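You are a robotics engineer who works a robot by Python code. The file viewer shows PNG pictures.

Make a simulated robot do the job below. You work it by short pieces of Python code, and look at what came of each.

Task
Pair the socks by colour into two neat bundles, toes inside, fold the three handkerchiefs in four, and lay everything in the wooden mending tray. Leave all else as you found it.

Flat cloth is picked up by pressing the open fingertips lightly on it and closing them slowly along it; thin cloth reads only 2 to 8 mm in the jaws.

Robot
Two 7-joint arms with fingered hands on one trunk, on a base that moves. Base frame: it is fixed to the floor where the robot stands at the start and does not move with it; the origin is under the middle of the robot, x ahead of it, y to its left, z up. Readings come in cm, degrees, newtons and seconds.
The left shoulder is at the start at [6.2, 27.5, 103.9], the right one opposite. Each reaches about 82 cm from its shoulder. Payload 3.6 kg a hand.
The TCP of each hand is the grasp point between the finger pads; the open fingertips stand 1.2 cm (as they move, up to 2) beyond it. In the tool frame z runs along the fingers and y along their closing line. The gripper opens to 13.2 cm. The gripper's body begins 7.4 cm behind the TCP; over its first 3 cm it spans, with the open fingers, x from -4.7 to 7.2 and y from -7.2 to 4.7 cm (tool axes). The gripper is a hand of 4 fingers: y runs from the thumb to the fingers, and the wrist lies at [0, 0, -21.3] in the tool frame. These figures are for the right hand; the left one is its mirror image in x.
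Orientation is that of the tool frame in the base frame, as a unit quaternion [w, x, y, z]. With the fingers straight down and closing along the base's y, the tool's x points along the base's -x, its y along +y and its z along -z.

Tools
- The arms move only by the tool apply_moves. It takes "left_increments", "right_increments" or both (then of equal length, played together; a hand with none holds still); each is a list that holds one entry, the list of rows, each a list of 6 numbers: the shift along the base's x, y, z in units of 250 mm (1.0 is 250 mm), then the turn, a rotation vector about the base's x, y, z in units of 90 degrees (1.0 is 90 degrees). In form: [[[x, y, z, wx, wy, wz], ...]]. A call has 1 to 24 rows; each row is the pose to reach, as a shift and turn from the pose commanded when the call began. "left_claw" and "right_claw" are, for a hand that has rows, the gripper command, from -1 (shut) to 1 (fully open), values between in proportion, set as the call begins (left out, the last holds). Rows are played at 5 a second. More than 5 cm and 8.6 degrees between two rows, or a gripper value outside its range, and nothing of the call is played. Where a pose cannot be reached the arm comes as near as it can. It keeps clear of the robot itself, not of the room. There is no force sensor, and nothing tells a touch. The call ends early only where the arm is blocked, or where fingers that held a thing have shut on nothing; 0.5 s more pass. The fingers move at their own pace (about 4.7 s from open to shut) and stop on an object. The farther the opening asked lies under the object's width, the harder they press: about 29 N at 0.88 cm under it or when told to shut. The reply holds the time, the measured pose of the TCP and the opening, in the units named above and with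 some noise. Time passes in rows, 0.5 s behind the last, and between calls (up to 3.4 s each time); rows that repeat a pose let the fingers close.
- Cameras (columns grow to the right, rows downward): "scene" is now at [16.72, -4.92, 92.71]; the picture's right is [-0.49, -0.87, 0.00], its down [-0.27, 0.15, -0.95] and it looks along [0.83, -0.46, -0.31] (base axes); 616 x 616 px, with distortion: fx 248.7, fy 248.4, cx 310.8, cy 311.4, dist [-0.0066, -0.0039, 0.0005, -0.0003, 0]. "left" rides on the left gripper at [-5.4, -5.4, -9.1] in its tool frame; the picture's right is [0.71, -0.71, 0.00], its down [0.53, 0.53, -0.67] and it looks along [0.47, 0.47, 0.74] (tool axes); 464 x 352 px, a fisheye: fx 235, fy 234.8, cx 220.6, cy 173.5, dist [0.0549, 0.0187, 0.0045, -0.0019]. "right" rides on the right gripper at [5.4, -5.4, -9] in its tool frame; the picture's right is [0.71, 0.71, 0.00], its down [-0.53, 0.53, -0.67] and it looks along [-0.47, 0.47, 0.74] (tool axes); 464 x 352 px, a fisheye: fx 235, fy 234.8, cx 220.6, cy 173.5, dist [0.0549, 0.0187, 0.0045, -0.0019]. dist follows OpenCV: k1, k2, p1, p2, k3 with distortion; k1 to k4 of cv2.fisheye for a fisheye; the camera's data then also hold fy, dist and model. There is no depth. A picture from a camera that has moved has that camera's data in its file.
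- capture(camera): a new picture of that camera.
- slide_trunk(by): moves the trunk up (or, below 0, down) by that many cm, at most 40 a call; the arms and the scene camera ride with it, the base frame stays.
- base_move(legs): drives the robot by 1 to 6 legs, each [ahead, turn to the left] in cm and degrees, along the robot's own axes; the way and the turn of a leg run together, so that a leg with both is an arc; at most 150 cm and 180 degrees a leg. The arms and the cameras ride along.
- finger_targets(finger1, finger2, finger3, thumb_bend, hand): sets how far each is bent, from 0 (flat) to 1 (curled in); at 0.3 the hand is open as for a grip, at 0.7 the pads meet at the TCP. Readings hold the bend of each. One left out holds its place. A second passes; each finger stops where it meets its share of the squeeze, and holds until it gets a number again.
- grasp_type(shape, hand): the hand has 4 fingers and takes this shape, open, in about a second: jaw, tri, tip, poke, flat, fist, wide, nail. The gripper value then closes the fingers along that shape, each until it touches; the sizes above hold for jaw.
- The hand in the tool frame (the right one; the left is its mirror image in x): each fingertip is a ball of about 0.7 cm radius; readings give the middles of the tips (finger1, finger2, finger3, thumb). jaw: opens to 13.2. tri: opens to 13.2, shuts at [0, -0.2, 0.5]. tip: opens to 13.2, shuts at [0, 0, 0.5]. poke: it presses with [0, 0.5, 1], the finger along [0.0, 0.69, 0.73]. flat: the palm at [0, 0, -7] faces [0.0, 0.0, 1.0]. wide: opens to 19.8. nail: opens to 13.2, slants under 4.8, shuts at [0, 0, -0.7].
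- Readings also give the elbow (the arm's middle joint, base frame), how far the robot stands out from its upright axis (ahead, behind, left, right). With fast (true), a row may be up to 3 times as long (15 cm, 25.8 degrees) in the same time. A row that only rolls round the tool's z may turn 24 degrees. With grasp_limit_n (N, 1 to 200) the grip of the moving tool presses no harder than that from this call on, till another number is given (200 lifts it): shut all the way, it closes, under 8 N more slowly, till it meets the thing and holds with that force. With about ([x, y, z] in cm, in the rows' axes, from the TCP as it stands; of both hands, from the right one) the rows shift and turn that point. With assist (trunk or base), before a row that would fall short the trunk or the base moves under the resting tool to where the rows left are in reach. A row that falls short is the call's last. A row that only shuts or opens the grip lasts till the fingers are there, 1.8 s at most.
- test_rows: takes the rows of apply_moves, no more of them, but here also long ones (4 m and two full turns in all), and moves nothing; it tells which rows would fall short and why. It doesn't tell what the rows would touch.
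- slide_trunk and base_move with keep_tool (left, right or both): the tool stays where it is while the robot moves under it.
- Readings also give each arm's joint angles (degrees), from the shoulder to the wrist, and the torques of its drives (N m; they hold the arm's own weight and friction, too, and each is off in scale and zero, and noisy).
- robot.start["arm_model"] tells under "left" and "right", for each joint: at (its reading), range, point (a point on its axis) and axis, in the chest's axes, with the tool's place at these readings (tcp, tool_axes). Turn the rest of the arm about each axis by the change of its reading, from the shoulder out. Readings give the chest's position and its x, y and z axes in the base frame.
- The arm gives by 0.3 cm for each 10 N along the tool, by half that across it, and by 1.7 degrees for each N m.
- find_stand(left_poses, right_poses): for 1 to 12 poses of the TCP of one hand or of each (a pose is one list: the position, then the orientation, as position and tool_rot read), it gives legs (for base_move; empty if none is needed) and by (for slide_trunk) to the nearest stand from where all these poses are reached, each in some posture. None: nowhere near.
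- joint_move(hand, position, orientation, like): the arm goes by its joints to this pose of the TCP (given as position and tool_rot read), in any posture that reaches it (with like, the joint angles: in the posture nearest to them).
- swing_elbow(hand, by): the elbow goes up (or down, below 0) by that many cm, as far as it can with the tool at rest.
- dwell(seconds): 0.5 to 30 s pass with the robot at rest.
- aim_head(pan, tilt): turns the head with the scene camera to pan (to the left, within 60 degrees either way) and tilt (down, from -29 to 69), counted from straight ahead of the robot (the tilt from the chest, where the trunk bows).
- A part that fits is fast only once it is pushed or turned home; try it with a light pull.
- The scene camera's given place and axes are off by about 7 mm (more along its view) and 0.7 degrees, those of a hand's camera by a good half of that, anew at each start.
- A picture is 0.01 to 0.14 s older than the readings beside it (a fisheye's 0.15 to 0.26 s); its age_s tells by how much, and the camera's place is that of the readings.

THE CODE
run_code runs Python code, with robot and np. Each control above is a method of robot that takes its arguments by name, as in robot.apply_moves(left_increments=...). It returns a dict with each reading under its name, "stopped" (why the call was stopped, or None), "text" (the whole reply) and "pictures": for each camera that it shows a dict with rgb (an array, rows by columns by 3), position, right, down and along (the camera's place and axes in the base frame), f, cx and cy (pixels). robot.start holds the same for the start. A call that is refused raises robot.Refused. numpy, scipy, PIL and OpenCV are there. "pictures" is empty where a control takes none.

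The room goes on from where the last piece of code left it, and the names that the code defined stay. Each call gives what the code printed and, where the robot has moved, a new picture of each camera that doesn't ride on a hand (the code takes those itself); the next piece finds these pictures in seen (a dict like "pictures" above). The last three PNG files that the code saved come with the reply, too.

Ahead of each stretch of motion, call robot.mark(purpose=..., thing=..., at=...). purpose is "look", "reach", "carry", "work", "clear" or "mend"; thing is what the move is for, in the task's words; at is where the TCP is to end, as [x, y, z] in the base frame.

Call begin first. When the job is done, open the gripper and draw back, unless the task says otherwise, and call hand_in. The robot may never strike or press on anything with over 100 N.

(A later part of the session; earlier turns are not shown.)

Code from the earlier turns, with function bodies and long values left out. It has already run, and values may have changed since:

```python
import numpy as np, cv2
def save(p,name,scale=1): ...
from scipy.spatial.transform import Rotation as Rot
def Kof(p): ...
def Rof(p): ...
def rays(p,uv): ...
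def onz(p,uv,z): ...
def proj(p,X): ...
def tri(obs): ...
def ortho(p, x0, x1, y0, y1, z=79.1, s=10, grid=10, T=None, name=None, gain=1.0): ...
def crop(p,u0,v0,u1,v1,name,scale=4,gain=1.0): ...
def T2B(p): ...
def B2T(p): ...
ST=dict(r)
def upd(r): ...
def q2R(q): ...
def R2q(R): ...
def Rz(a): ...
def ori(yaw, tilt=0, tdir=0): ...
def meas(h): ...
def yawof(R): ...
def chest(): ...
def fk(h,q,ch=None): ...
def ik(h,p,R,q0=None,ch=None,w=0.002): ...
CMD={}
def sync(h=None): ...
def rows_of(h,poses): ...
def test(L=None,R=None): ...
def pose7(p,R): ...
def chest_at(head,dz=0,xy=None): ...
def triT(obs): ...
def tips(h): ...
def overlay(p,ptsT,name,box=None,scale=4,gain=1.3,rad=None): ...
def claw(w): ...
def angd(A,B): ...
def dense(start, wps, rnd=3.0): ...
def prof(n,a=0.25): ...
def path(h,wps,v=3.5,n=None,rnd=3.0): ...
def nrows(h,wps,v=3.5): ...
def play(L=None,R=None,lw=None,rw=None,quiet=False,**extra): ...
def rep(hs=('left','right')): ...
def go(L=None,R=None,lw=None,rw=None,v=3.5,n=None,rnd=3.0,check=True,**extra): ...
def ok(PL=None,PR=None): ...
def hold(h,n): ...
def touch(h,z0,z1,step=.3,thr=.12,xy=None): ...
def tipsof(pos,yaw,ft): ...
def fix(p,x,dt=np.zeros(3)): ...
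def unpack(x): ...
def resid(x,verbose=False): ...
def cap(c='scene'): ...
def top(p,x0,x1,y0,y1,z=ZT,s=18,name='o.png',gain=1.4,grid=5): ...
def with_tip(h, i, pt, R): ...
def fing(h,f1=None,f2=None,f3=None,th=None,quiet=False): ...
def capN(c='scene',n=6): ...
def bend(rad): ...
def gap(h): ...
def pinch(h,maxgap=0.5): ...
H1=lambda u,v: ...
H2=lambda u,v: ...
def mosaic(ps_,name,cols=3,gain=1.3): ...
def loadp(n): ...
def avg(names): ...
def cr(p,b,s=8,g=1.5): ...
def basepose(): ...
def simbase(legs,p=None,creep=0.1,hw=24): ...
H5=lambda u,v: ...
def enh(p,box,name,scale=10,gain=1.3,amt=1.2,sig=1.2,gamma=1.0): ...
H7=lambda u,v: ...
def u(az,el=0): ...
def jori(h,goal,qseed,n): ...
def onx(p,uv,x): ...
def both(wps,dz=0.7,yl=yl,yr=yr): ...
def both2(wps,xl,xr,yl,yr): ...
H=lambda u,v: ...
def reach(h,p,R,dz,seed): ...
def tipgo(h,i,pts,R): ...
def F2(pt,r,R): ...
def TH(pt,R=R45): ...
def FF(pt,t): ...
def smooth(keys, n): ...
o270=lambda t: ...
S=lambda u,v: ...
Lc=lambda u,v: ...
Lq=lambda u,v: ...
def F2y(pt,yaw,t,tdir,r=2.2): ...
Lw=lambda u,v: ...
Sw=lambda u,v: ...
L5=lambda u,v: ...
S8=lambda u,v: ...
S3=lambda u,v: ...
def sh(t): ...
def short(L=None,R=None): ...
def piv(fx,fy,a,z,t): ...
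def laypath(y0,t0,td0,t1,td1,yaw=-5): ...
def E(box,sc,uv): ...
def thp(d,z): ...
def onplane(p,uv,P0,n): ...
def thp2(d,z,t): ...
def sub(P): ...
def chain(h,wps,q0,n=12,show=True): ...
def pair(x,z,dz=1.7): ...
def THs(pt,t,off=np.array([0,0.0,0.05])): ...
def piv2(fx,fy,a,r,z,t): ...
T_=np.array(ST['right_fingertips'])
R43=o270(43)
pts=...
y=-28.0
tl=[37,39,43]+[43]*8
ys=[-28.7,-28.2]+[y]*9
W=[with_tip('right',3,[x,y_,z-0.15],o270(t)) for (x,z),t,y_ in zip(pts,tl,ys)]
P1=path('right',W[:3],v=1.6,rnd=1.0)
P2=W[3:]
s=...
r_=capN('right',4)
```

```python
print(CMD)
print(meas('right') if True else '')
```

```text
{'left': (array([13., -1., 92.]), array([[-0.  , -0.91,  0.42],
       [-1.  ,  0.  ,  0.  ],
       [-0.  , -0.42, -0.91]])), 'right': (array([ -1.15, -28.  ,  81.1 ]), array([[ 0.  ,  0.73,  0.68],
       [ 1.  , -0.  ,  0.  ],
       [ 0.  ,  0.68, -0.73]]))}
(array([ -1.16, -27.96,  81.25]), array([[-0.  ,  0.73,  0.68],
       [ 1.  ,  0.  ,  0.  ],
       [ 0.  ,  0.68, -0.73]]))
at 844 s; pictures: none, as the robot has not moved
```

```python
robot.mark(purpose='reach',thing='orange handkerchief',at=list(T2B(np.array([-1.15,-28,81.1]))))
r=play(R=hold('right',4))
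print(ST['right_bend'],ST['right_fingertips'])
r=fing('right',f2=0.8,th=0.8)
p=capN('right',3); s=capN('scene',3)
enh(p,(0,0,464,352),'a.png',2,1.2,0.5)
top(s,-10,30,-50,-5,80,20,'b.png',1.2,True)
```

```text
t=845.8 right p=[ -1.15 -27.96  81.25] err=[0.   0.04 0.15] aerr=0.3 yaw=-90 w=8.88 bend=[0.0, 0.59, 0.0, 0.71] tips=[-0.02, 2.35, 0.91],[0.0, -0.49, 0.4]
     q=[71.6, -4.1, -138.8, 118.6, -157.3, 101.3, -13.3] tq=[6.59, 0.68, 2.63, 2.4, -0.05, 0.55, 0.03]
[0.0, 0.59, 0.0, 0.71] [[10.17, -0.02, -1.45], [-0.02, 2.35, 0.91], [-10.13, 0.0, -1.58], [0.0, -0.49, 0.4]]
right [0.0, 0.65, 0.0, 0.78] [[10.17, -0.02, -1.45], [-0.02, 1.45, 0.69], [-10.13, 0.0, -1.58], [0.01, 0.57, -0.29]]
at 847 s; pictures: scene, a.png, b.png
```

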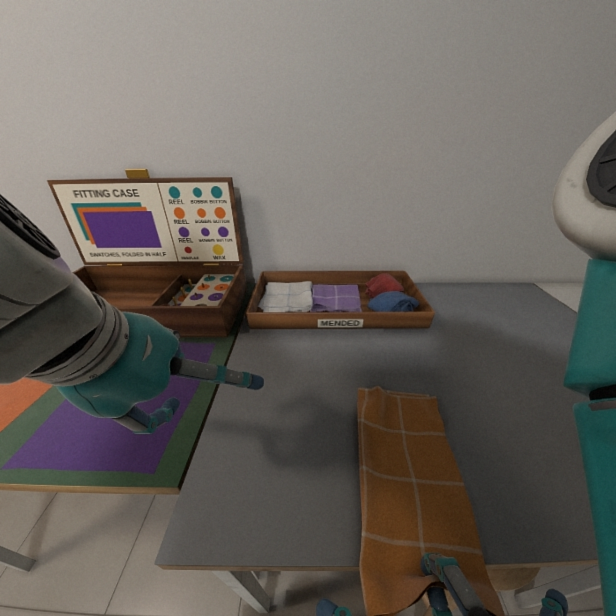

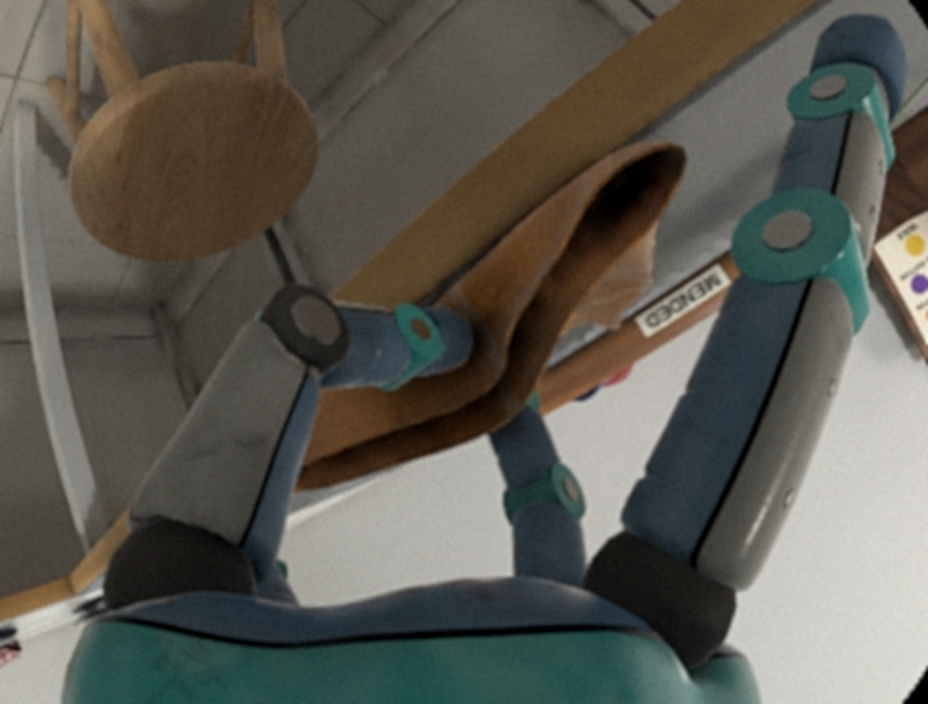

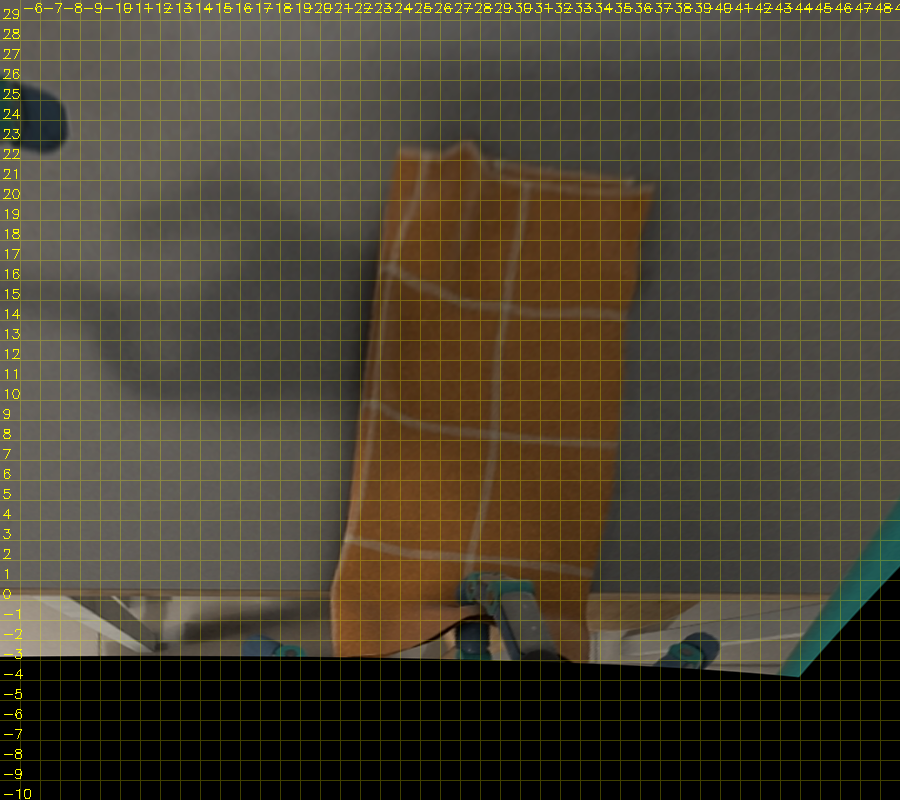

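```python
p=capN('right',4); s=capN('scene',4)
enh(p,(150,110,330,260),'a.png',5,1.6,0.8)
enh(s,(350,510,530,616),'b.png',5,1.6,0.8)
l=capN('left',3); enh(l,(0,0,464,352),'c.png',2,1.3,0.5)
print(ST['right_bend'],ST['right_fingertips'],ST['right_opening'] if 'right_opening' in ST else [k for k in ST])
```

```text
[0.0, 0.65, 0.0, 0.78] [[10.17, -0.02, -1.45], [-0.02, 1.45, 0.69], [-10.13, 0.0, -1.58], [0.01, 0.57, -0.29]] ['stopped', 'text', 't', 'left_position', 'left_tool_rot', 'left_width', 'left_shape', 'left_bend', 'left_fingertips', 'left_joint angles', 'left_joint torques', 'left_elbow', 'right_position', 'right_tool_rot', 'right_width', 'right_shape', 'right_bend', 'right_fingertips', 'right_joint angles', 'right_joint torques', 'right_elbow', 'trunk travel left (down, up)', 'robot x, y, heading', 'stands out', 'chest position', 'chest axes', 'head pan, tilt', 'pictures', "right joints allow a turn about the tool's z of", "left joints allow a turn about the tool's z of", 'stopped in row 12 (right hand)', 'stopped in row 9 (right hand)', 'stopped in leg 1', 'stopped in leg 2', 'taken']
at 847 s; pictures: a.png, b.png, c.png
```

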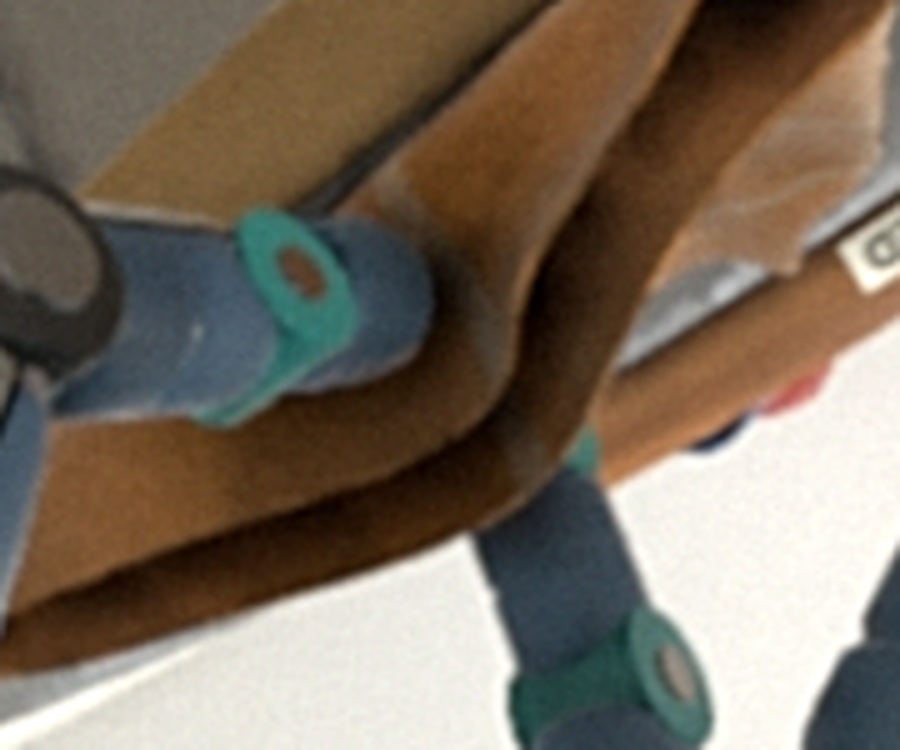

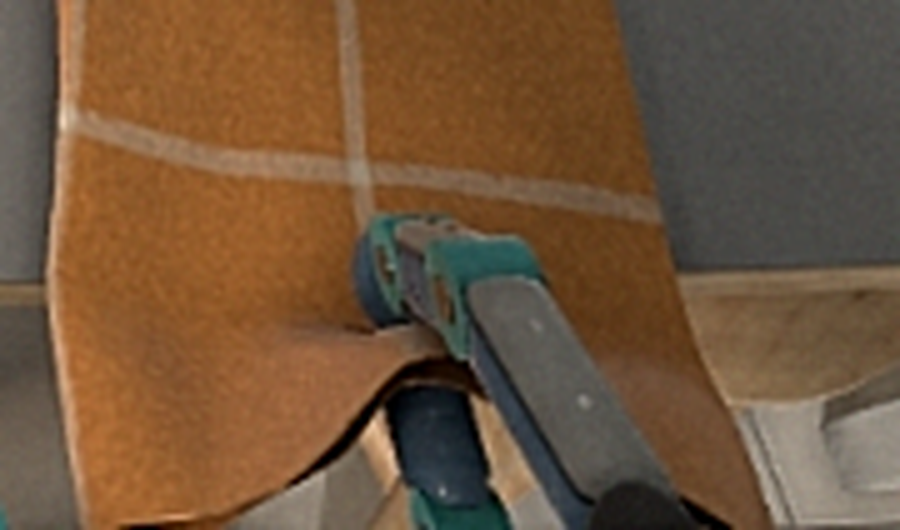

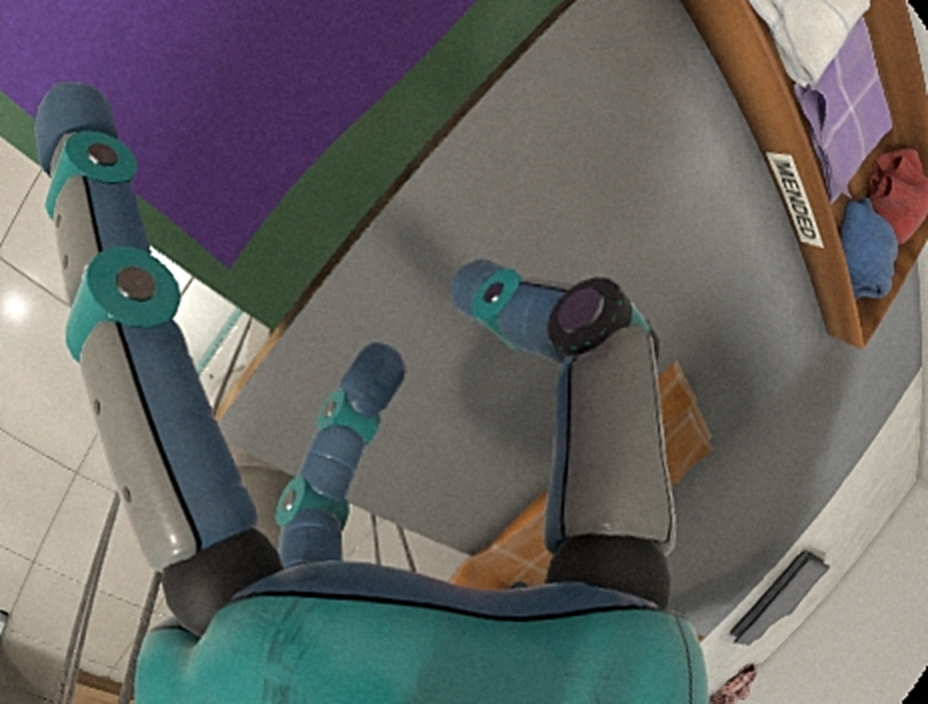

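```python
r=fing('right',f2=0.72,th=0.69)
p=capN('right',3)
enh(p,(150,110,330,260),'a.png',5,1.6,0.8)
```

```text
right [0.0, 0.71, 0.0, 0.69] [[10.17, -0.02, -1.45], [-0.07, 0.59, 0.35], [-10.13, 0.0, -1.58], [0.02, -0.78, 0.61]]
at 848 s; pictures: scene, a.png
```

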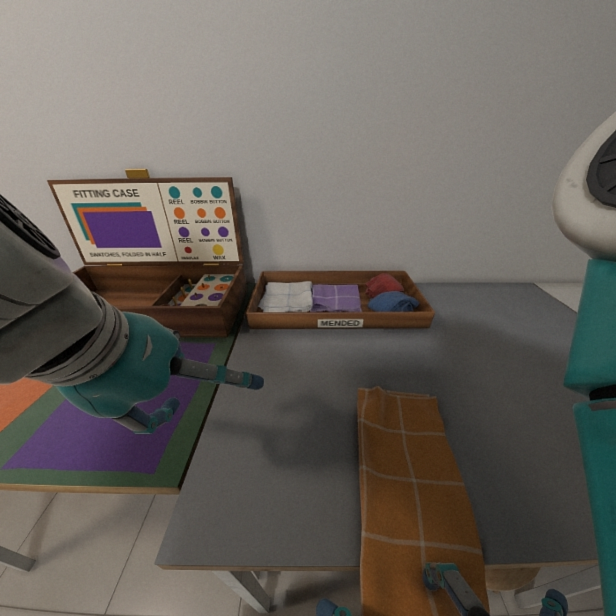

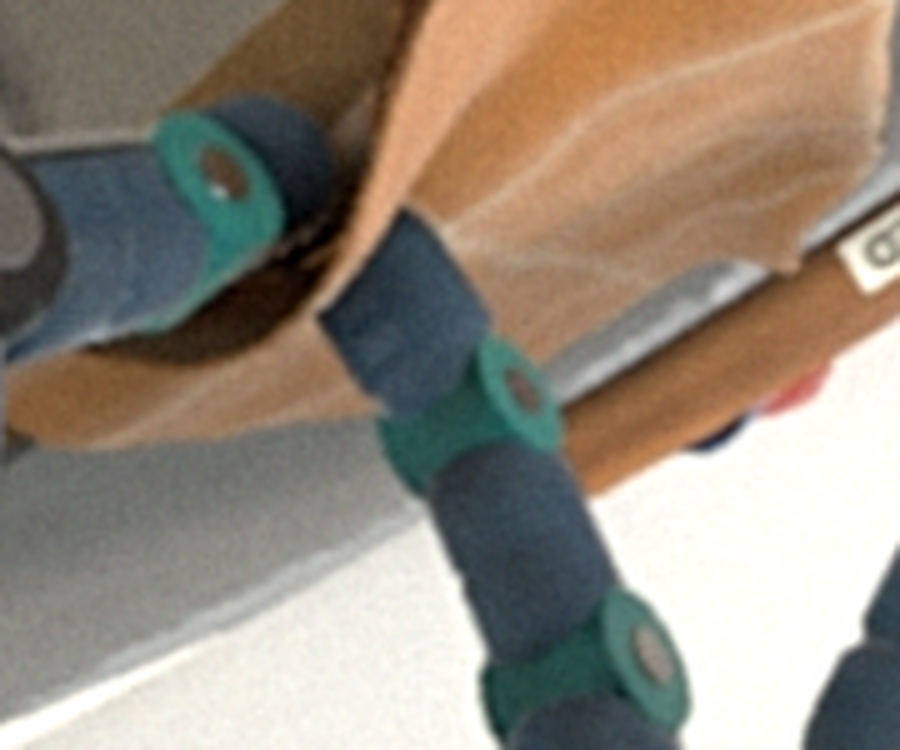

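```python
r=fing('right',f2=0.8,th=0.8)
p=capN('right',3)
enh(p,(120,50,380,280),'a.png',4,1.6,0.8)
keys=[(0,-1.15,-28,81.1,43),(1,1.5,-28,83.8,44),(2.6,7,-28.1,90,48),(4.8,14,-28.2,98.5,55),(7.2,23,-28,106,62)]
PL1=[(k[:3],o270(k[3])) for k in smooth(keys,20)]
print(short(R=PL1))
```

```text
right [0.0, 0.71, 0.0, 0.69] [[10.17, -0.02, -1.45], [-0.07, 0.59, 0.35], [-10.13, 0.0, -1.58], [-0.05, -0.73, 0.48]]
ok
at 849 s; pictures: scene, a.png
```

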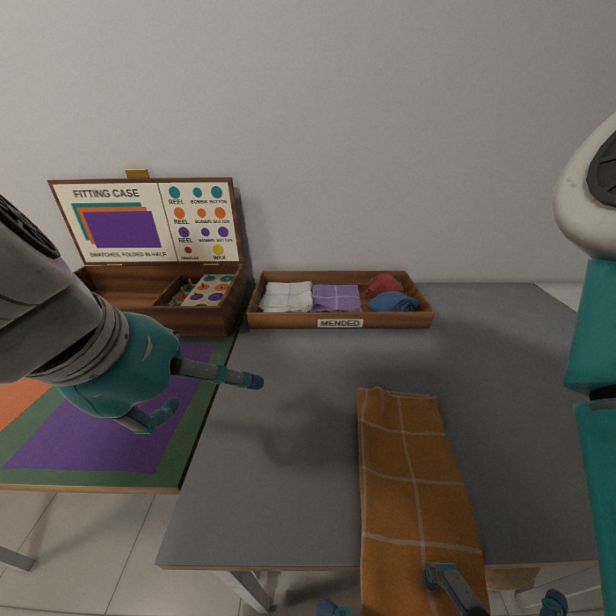

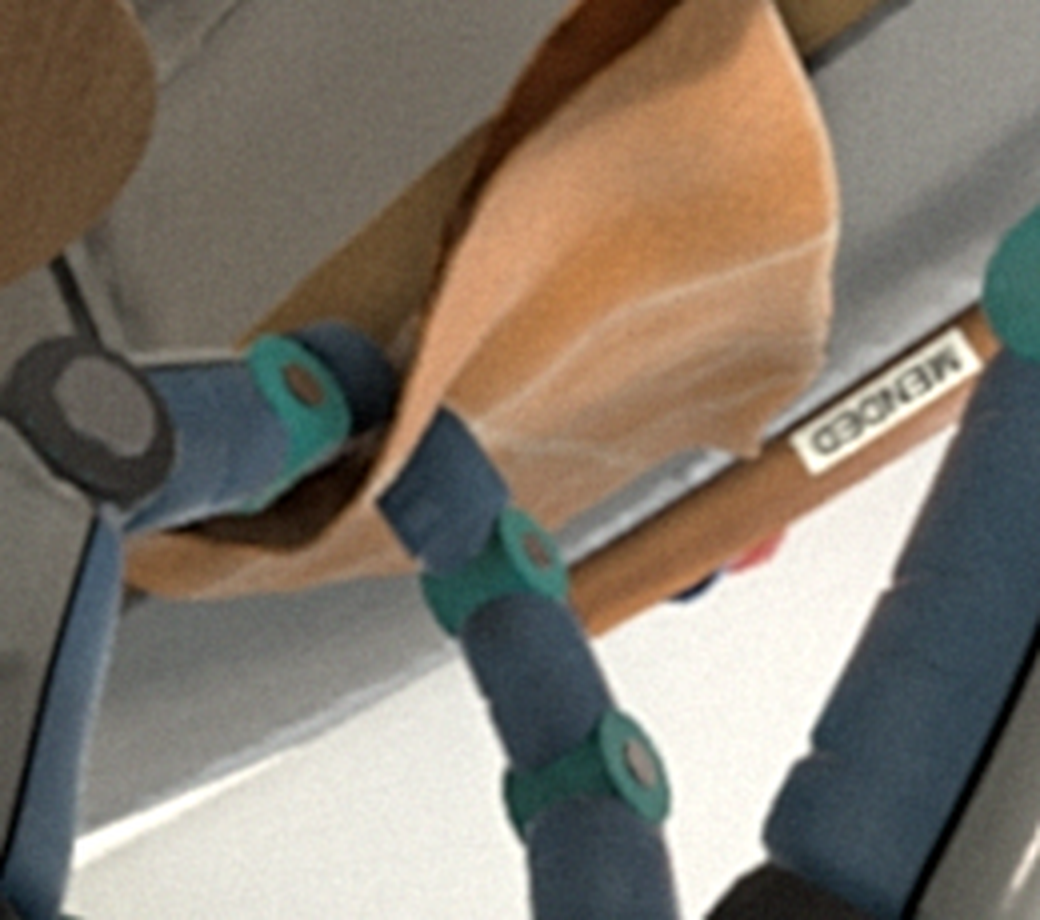

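```python
robot.mark(purpose='carry',thing='orange handkerchief',at=list(T2B(np.array([23,-28,106.]))))
r=fing('right',f1=0.5,f3=0.5)
r=play(R=PL1)
p=capN('right',3); s=capN('scene',3); l=capN('left',3)
enh(p,(0,0,464,352),'a.png',2,1.3,0.5)
enh(l,(0,0,464,352),'c.png',2,1.3,0.5)
enh(s,(300,130,560,460),'b.png',3,1.5,0.6)
```

```text
right [0.15, 0.71, 0.15, 0.69] [[8.7, 0.04, -0.22], [-0.07, 0.59, 0.35], [-8.79, 0.03, -0.2], [-0.05, -0.73, 0.48]]
t=854.6 right p=[ 23.05 -28.03 106.16] err=[ 0.05 -0.03  0.16] aerr=0.4 yaw=-90 w=3.64 bend=[0.43, 0.66, 0.46, 0.77] tips=[-0.05, 1.18, 0.56],[0.02, 0.22, -0.15]
     q=[113.0, 25.7, -126.5, 127.9, -151.7, 82.7, -30.3] tq=[9.81, 4.18, 3.0, -0.1, -0.2, 0.7, 0.03]
at 858 s; pictures: scene, a.png, c.png, b.png
```

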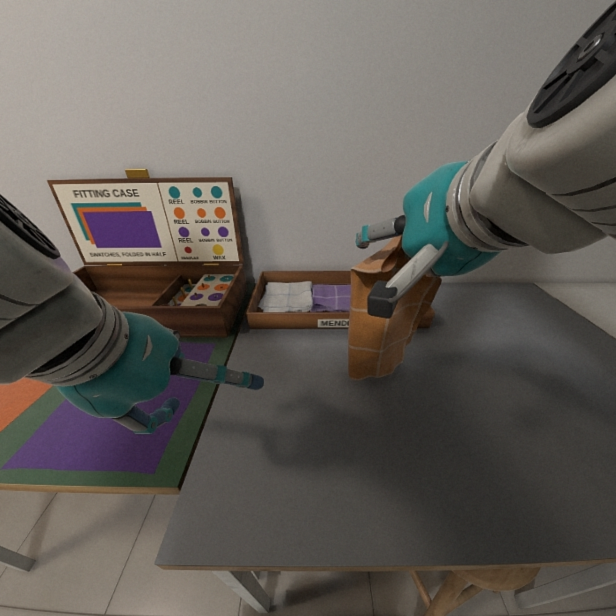

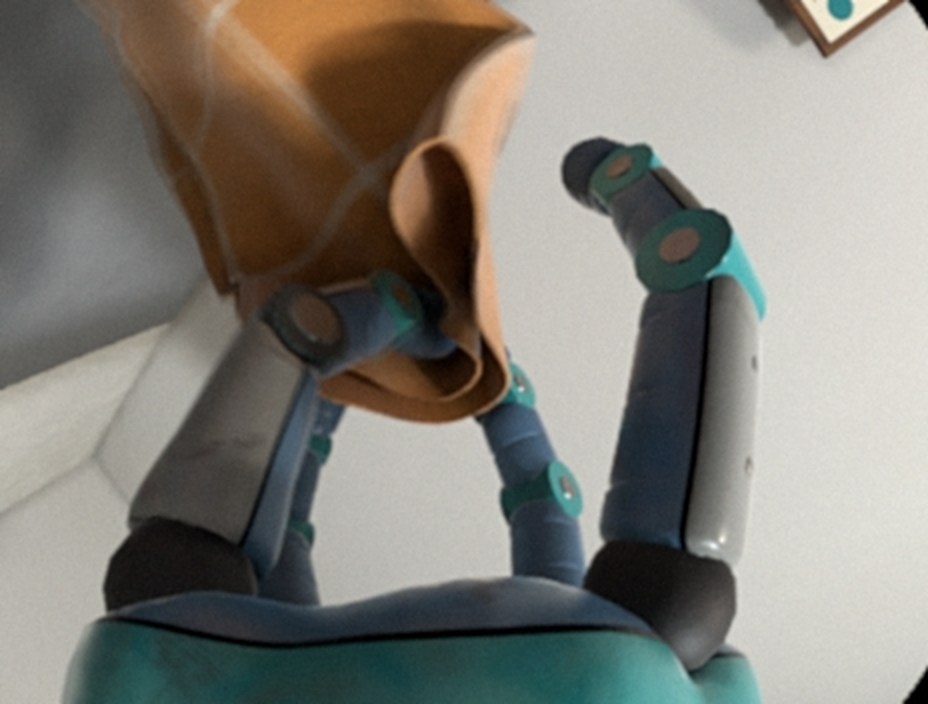

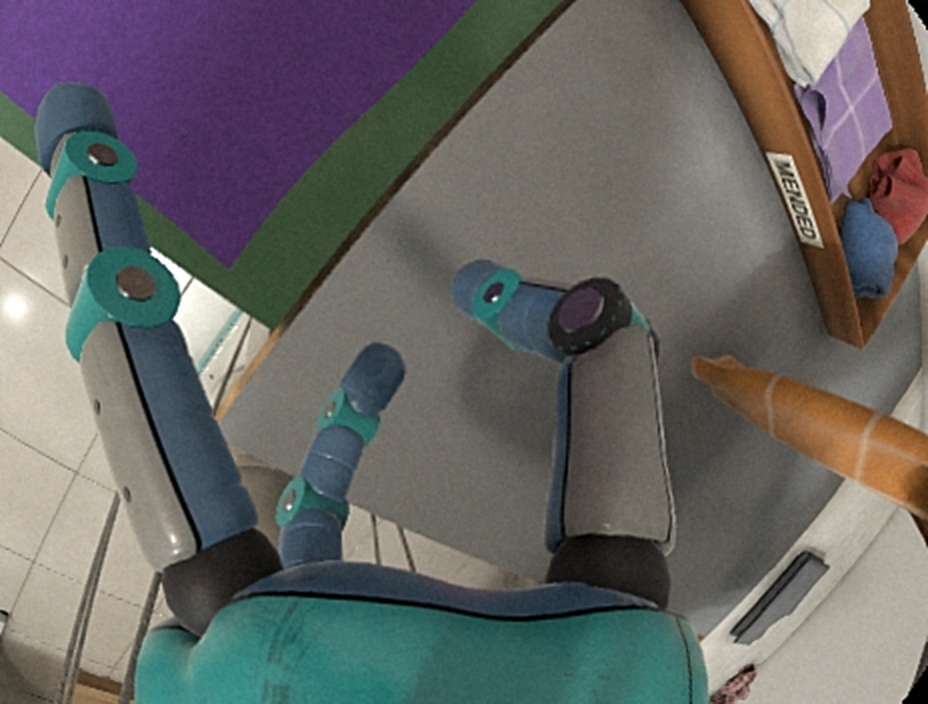

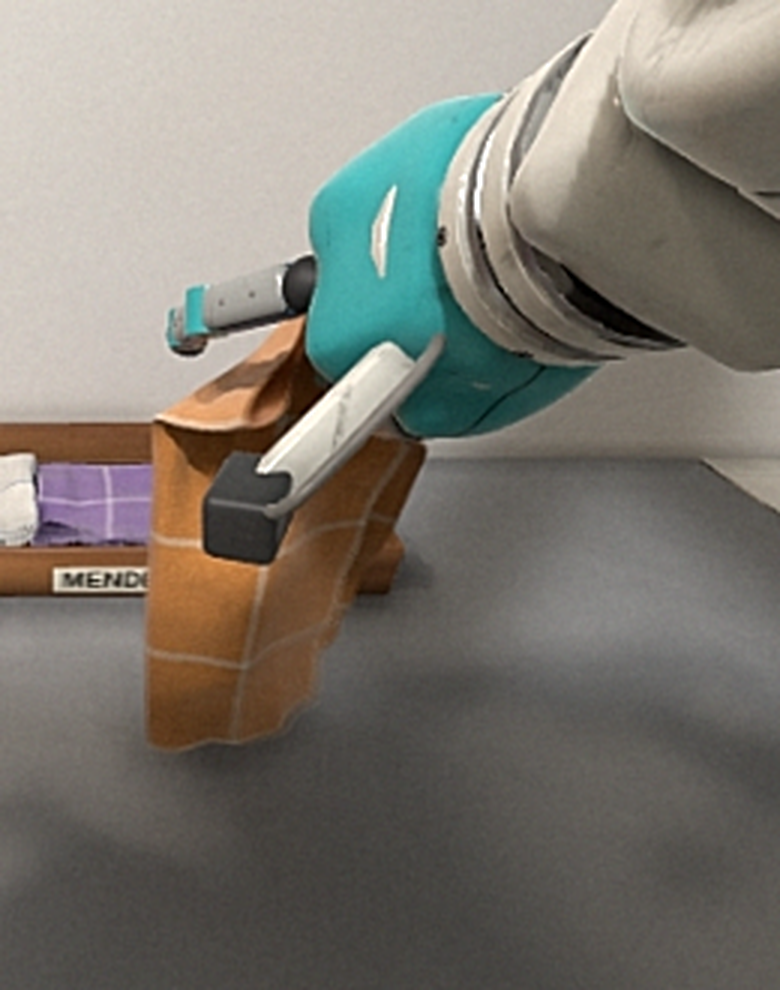

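```python
keys=[(0,23,-28,106,270,62),(1,24,-27.3,107,235,56),(2,25.5,-26.3,107.8,195,52),(3,27,-25.3,108.3,155,56),(4,28.7,-24.4,108.6,118,68),(5,30,-23.8,108.8,90,80)]
K=smooth(keys,36)
PR2=[(k[:3],ori(k[3],k[4],0)) for k in K]
st=[np.degrees(Rot.from_matrix(b[1]@a[1].T).magnitude()) for a,b in zip([CMD['right']]+PR2[:-1],PR2)]
print(max(st))
print(test(R=PR2[:18])[:900])
print(ST["right joints allow a turn about the tool's z of"])
print(robot.start['arm_model']['right'])
```

```text
7.012040477548961
every row is in reach
right fingertips at the last pose, as now bent (base frame): [[67.6, -25.5, 111.7], [64.2, -25.5, 107.8], [62.3, -23.3, 104.7], [64.0, -24.3, 108.3]]
[230.0, -50.0]
{'at': [34.29, 123.82, -12.12, 131.73, -54.25, 82.26, 127.64], 'range': [[-66.0, 170.0], [-23.0, 147.0], [-147.0, 147.0], [2.0, 144.0], [-164.0, 164.0], [-115.0, 115.0], [-172.0, 172.0]], 'point': [[1.9, -21.45, 0.14], [3.04, -28.15, 0.48], [1.52, -36.07, 5.24], [0.68, -54.37, 17.48], [9.44, -50.52, 18.87], [25.0, -38.68, 17.88], [25.6, -38.69, 12.41]], 'axis': [[-0.0002, -0.9553, 0.2956], [-0.8257, -0.1665, -0.5389], [-0.1616, -0.8455, 0.5089], [-0.355, 0.531, 0.7694], [0.7948, 0.6048, -0.0507], [-0.6069, 0.792, -0.0671], [0.1074, -0.002, -0.9942]], 'slides': [False, False, False, False, False, False, False], 'tcp': [27.29, -38.72, -3.29], 'tool_axes': [[-0.9942, 0.0001, -0.1074], [0.0003, 1.0, -0.0019], [0.1074, -0.002, -0.9942]]}
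at 860 s; pictures: scene
```

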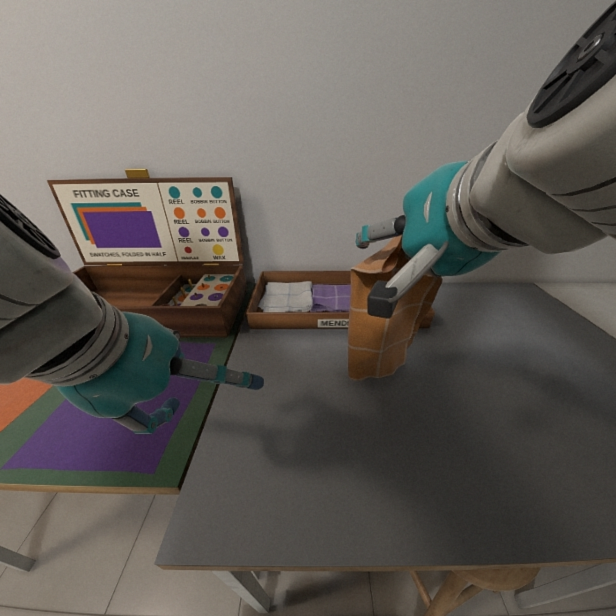

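```python
q=chain('right',[CMD['right']]+[PR2[i] for i in (8,14,18,22,27,35)],ST['right_joint angles'],n=6)
print(short(R=sub(PR2[:30])))
```

```text
[ 24.  -27.3 107. ] [ 106.   34. -115.  126. -148.   80.  -12.] 0.0 0.0
[ 25.5 -26.3 107.8] [  97.   38. -101.  121. -144.   81.   13.] 0.0 0.0
[ 26.5 -25.6 108.2] [  90.   38.  -94.  120. -148.   86.   34.] 0.0 0.0
[ 27.6 -25.  108.4] [  82.   36.  -88.  118. -158.   91.   56.] 0.0 0.0
[ 29.  -24.3 108.6] [  97.   30. -109.  115. -162.   89.  106.] 0.0 0.0
[ 30.  -23.8 108.8] [ 106.   19. -124.  111. -162.   92.  145.] 0.0 0.0
ok
at 860 s; pictures: scene
```

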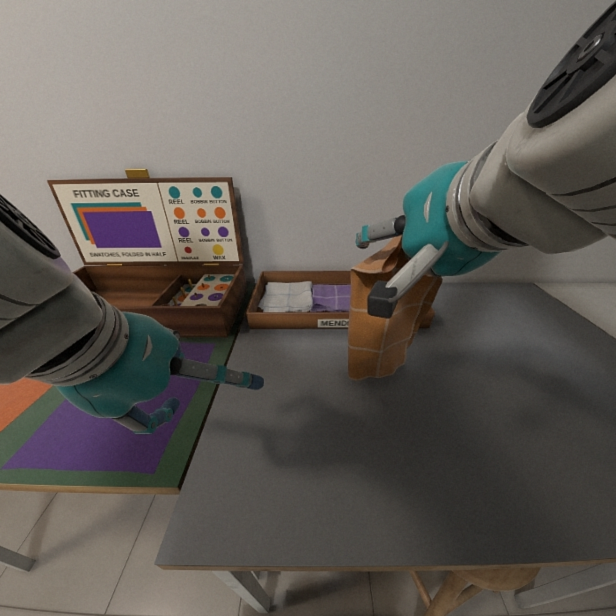

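```python
robot.mark(purpose='carry',thing='orange handkerchief',at=list(T2B(np.array([30,-23.8,108.8]))))
r=play(R=PR2)
p=capN('right',3); s=capN('scene',3); l=capN('left',3)
enh(p,(0,0,464,352),'a.png',2,1.3,0.5)
enh(l,(0,0,464,352),'c.png',2,1.3,0.5)
enh(s,(260,110,520,440),'b.png',3,1.5,0.6)
```

```text
t=868.0 right p=[ 30.05 -23.78 108.9 ] err=[0.05 0.02 0.1 ] aerr=0.5 yaw=91 w=3.64 bend=[0.43, 0.66, 0.5, 0.79] tips=[0.04, 1.38, 0.47],[-0.04, 0.35, -0.26]
     q=[103.6, 20.9, -120.9, 110.6, -163.4, 93.2, 141.0] tq=[10.46, 4.32, 4.08, -0.88, -0.22, 0.82, 0.02]
at 868 s; pictures: scene, a.png, c.png, b.png
```

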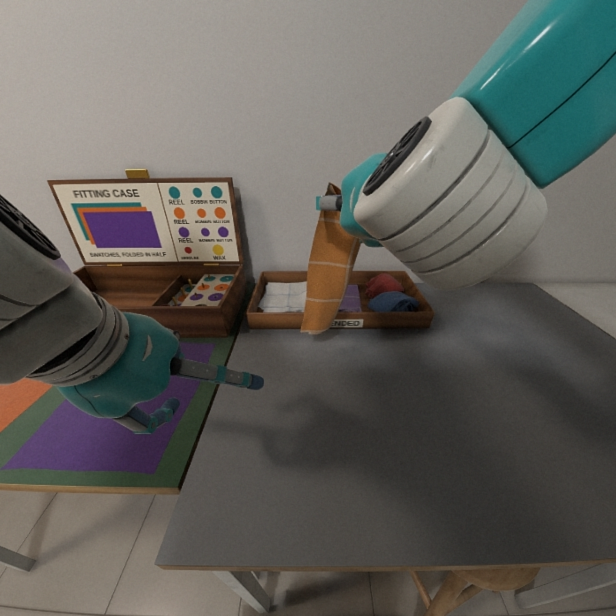

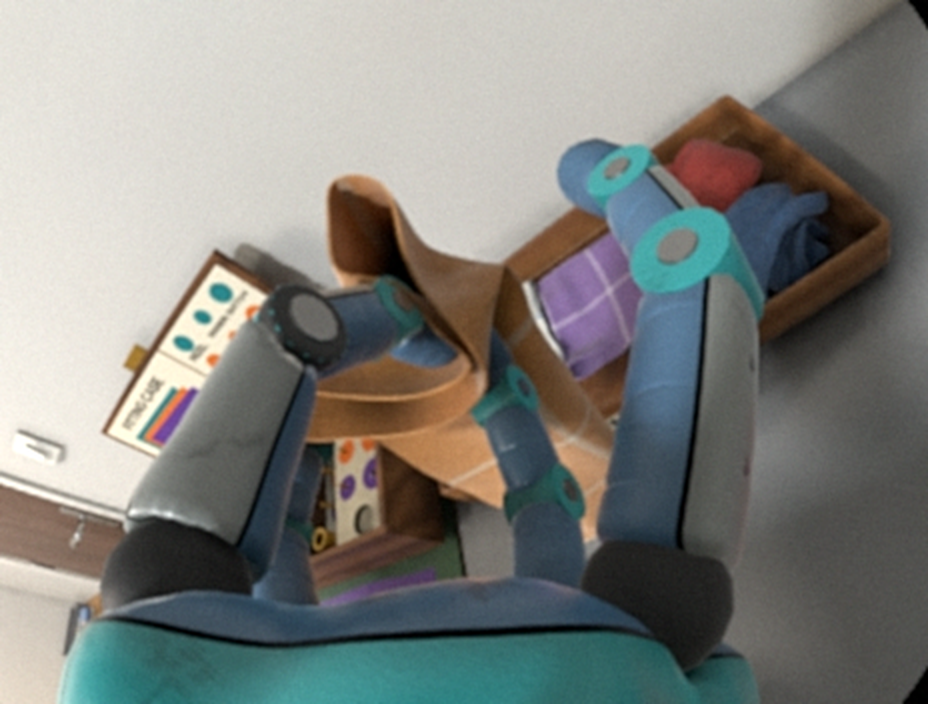

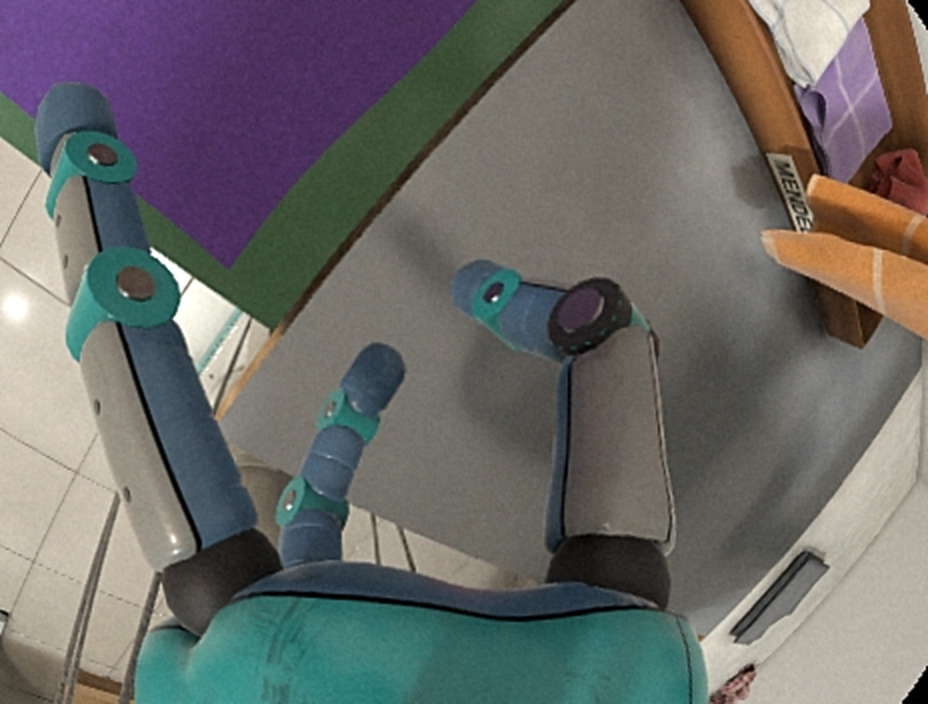

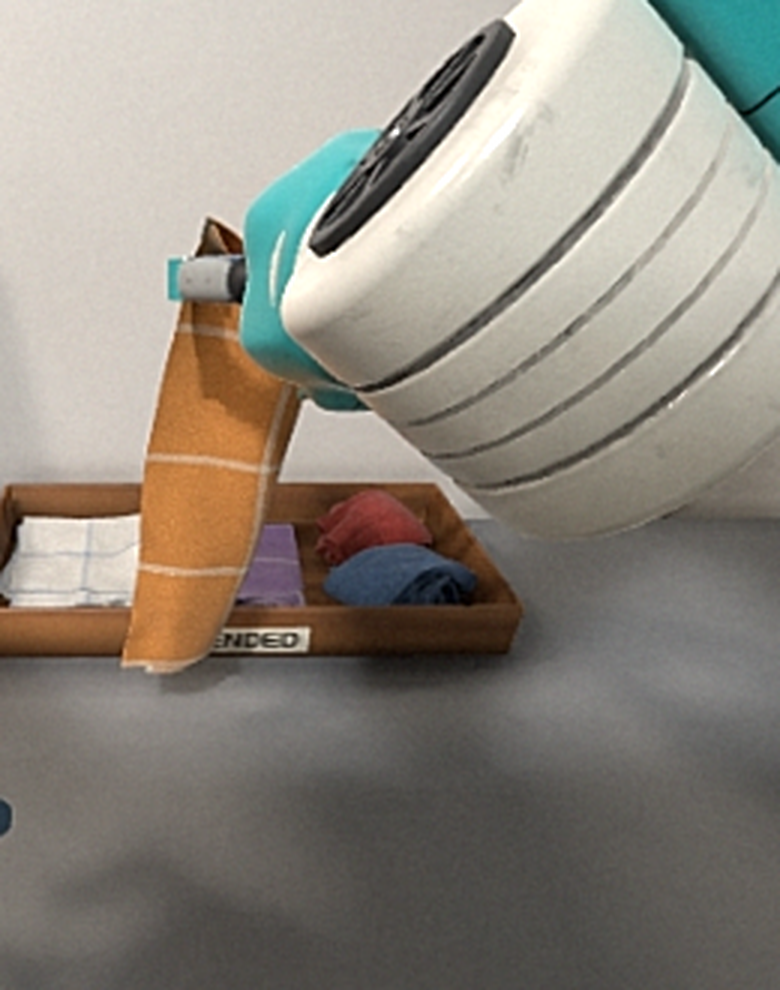

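```python
p=capN('right',4); s=capN('scene',4); l=capN('left',4)
enh(p,(100,50,380,310),'a.png',4,1.3,0.6)
enh(l,(300,0,464,260),'c.png',4,1.3,0.5)
enh(s,(270,160,420,350),'b.png',6,1.5,0.6)
print(ST['t'],ST['right_bend'],ST['right_fingertips'])
```

```text
868.0 [0.43, 0.66, 0.5, 0.79] [[5.06, 0.04, 0.92], [0.04, 1.38, 0.47], [-4.01, 0.09, 0.56], [-0.04, 0.35, -0.26]]
at 868 s; pictures: a.png, c.png, b.png
```

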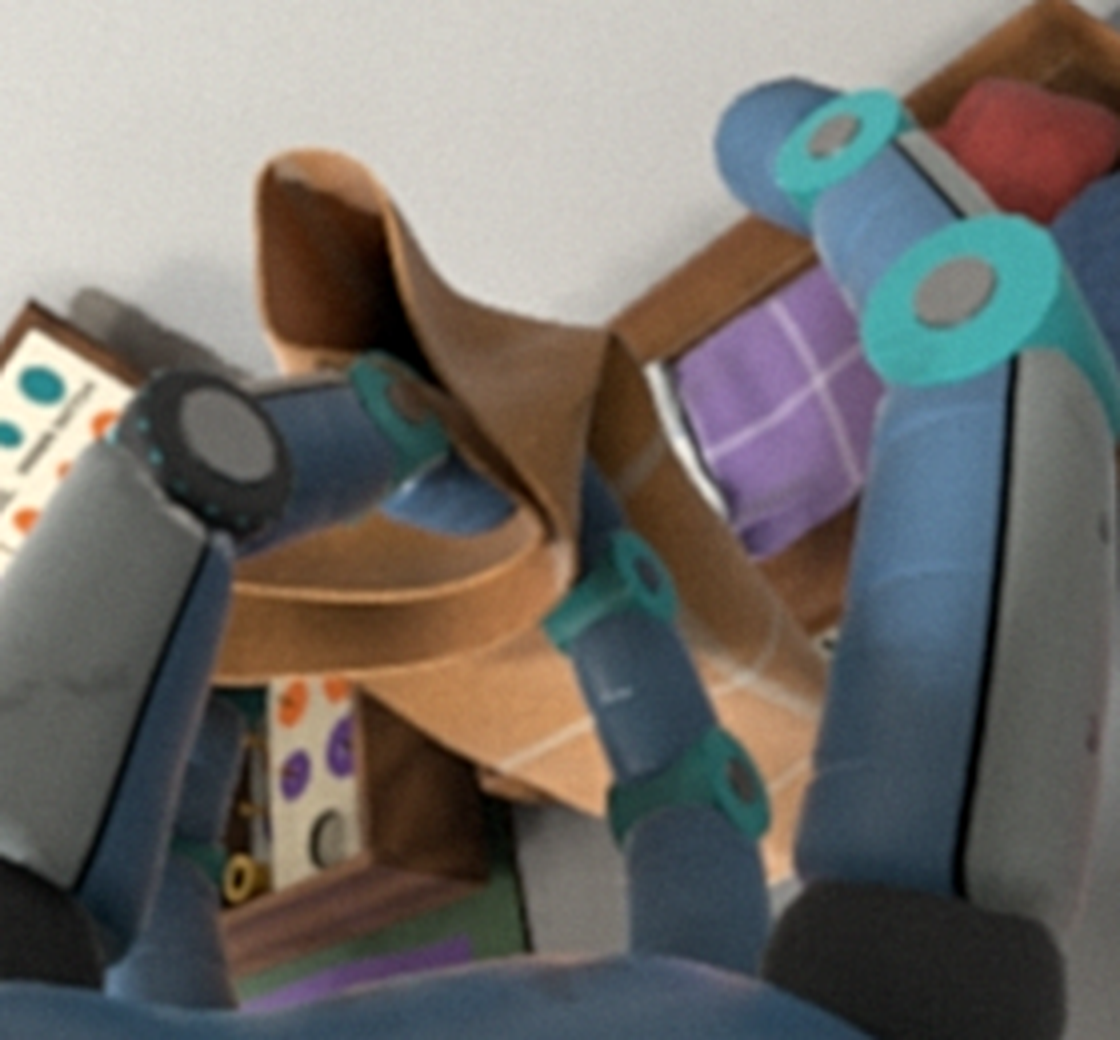

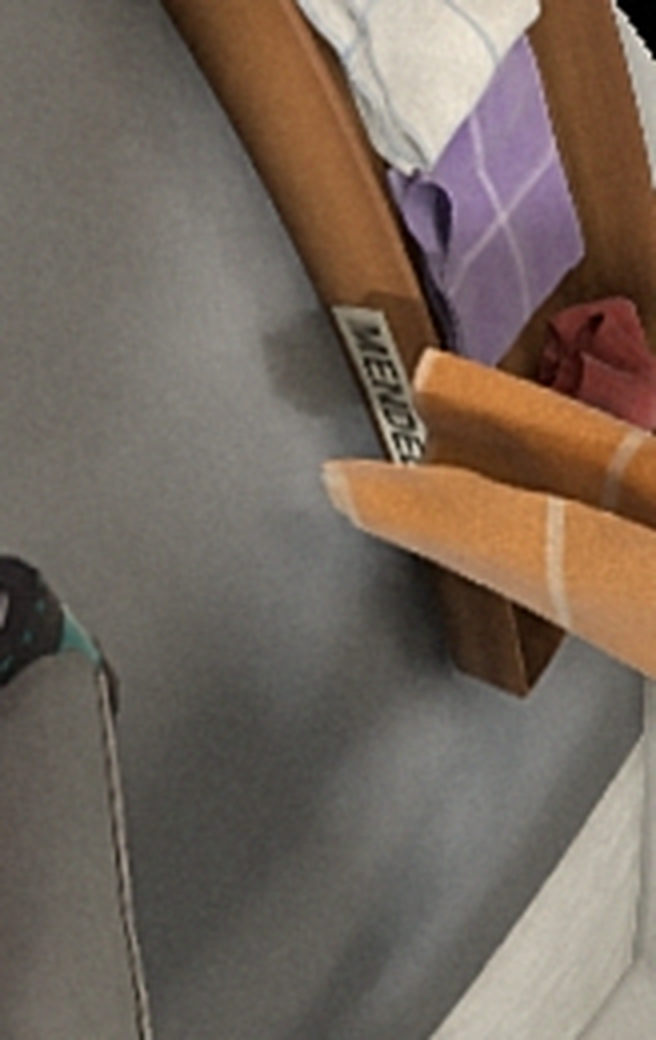

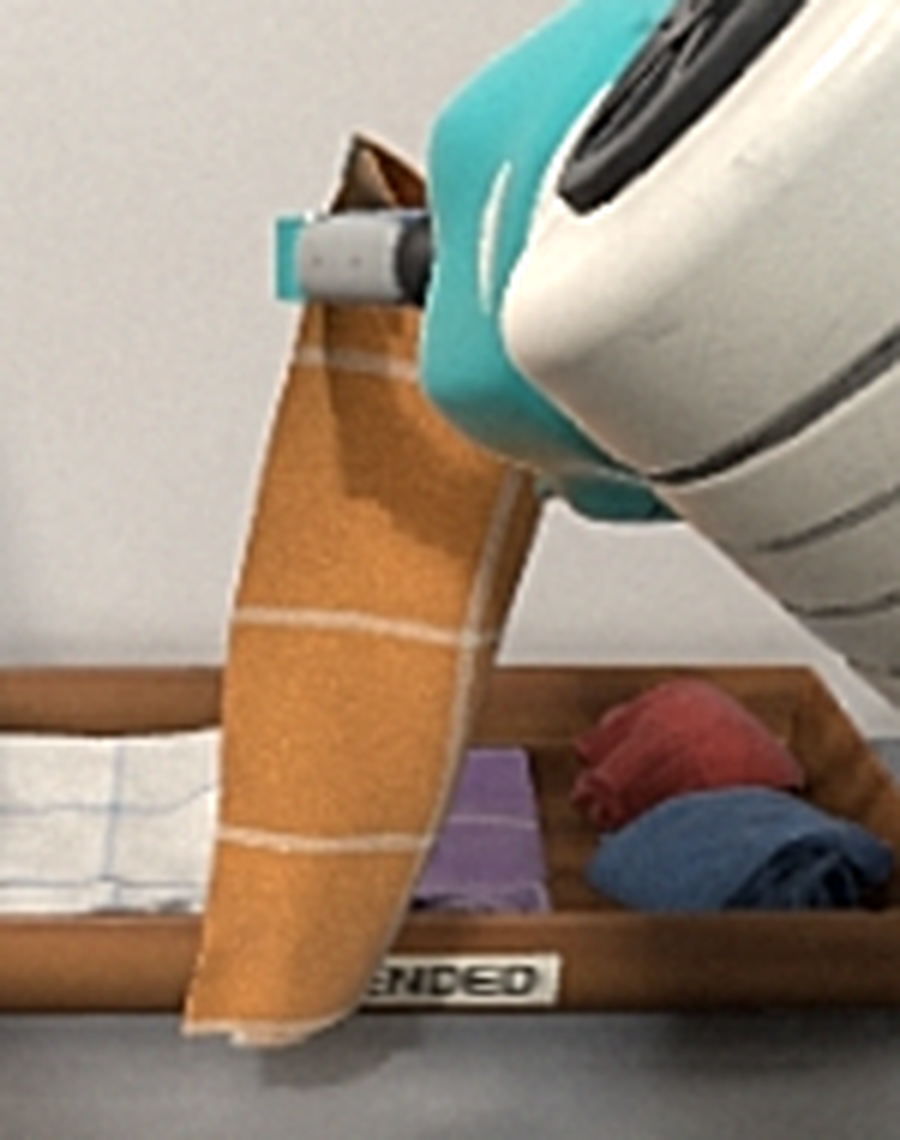

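```python
p0=CMD['right'][0]
for yaw,t,td,dp in [(65,80,0,(0,0,0)),(50,80,0,(0,0,0)),(35,80,0,(0,0,0)),(50,55,0,(0,0,0)),(35,55,0,(0,0,0)),(20,55,0,(0,0,0)),(45,35,0,(0,0,-2)),(90,15,0,(-3,0,-3)),(90,0,0,(-5,0,-4)),(60,20,0,(-3,0,-3))]:
    P=path('right',[(p0+np.array(dp,float),ori(yaw,t,td))],n=14)
    q=chain('right',[CMD['right'],P[-1]],ST['right_joint angles'],n=14,show=False)[-1]
    print(yaw,t,td,np.round(q),short(R=P))
```

```text
65 80 0 [ 106.   19. -124.  110. -162.   92.  170.] ok
50 80 0 [  99.   24. -112.  110. -162.   94.  170.] right hand would fall short: row 12, 13, 14 (row 12: joint 5, 7 at its end (1 is at the shoulder); short by 0.2 cm and 3.0 degrees; another posture of the arm reaches the
35 80 0 [  93.   28. -100.  110. -162.   94.  170.] right hand would fall short: row 10, 11, 12, 13, 14 (row 10: joint 5, 7 at its end (1 is at the shoulder); short by 0.3 cm and 7.0 degrees; another posture of the arm rea
50 55 0 [  98.   34. -101.  111. -144.   77.  156.] ok
35 55 0 [  94.   34.  -97.  111. -146.   80.  166.] ok
20 55 0 [  82.   34.  -83.  111. -152.   86.  170.] ok
45 35 0 [  96.   35.  -94.  101. -120.   69.  140.] ok
90 15 0 [ 104.   33. -102.   92.  -88.   62.   79.] ok
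90 0 0 [ 99.  31. -97.  82. -74.  71.  66.] ok
60 20 0 [  98.   35.  -94.   96. -100.   67.  115.] ok
at 868 s; pictures: scene
```

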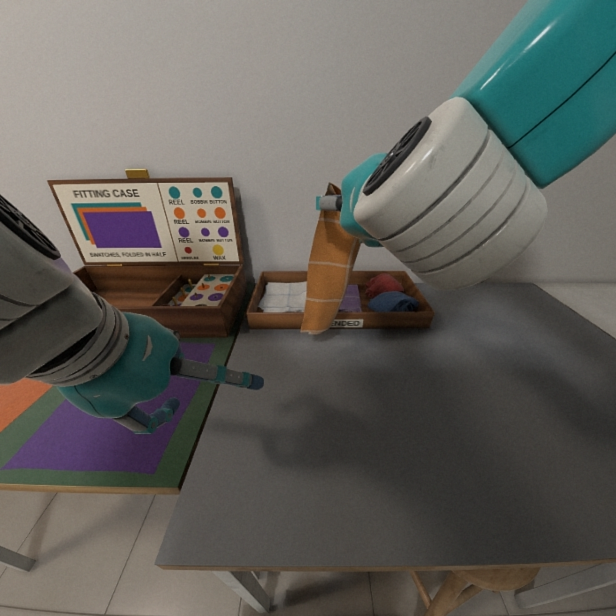

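```python
robot.mark(purpose='mend',thing='orange handkerchief',at=list(T2B(p0)))
P=path('right',[(p0,ori(58,66,0))],n=8)
if short(R=P)=='ok': r=play(R=P)
p=capN('right',3); s=capN('scene',3); l=capN('left',3)
enh(p,(0,0,464,352),'a.png',2,1.3,0.5)
enh(l,(0,0,464,352),'c.png',2,1.3,0.5)
enh(s,(260,110,520,440),'b.png',3,1.5,0.6)
```

```text
t=870.4 right p=[ 30.03 -23.8  108.89] err=[0.03 0.   0.09] aerr=0.4 yaw=33 w=3.64 bend=[0.43, 0.65, 0.5, 0.78] tips=[-0.05, 1.43, 0.64],[0.04, 0.42, -0.32]
     q=[97.6, 30.8, -105.8, 112.6, -156.1, 84.5, 155.3] tq=[11.18, 4.01, 4.65, -0.08, -0.37, 0.6, -0.07]
at 872 s; pictures: scene, a.png, c.png, b.png
```

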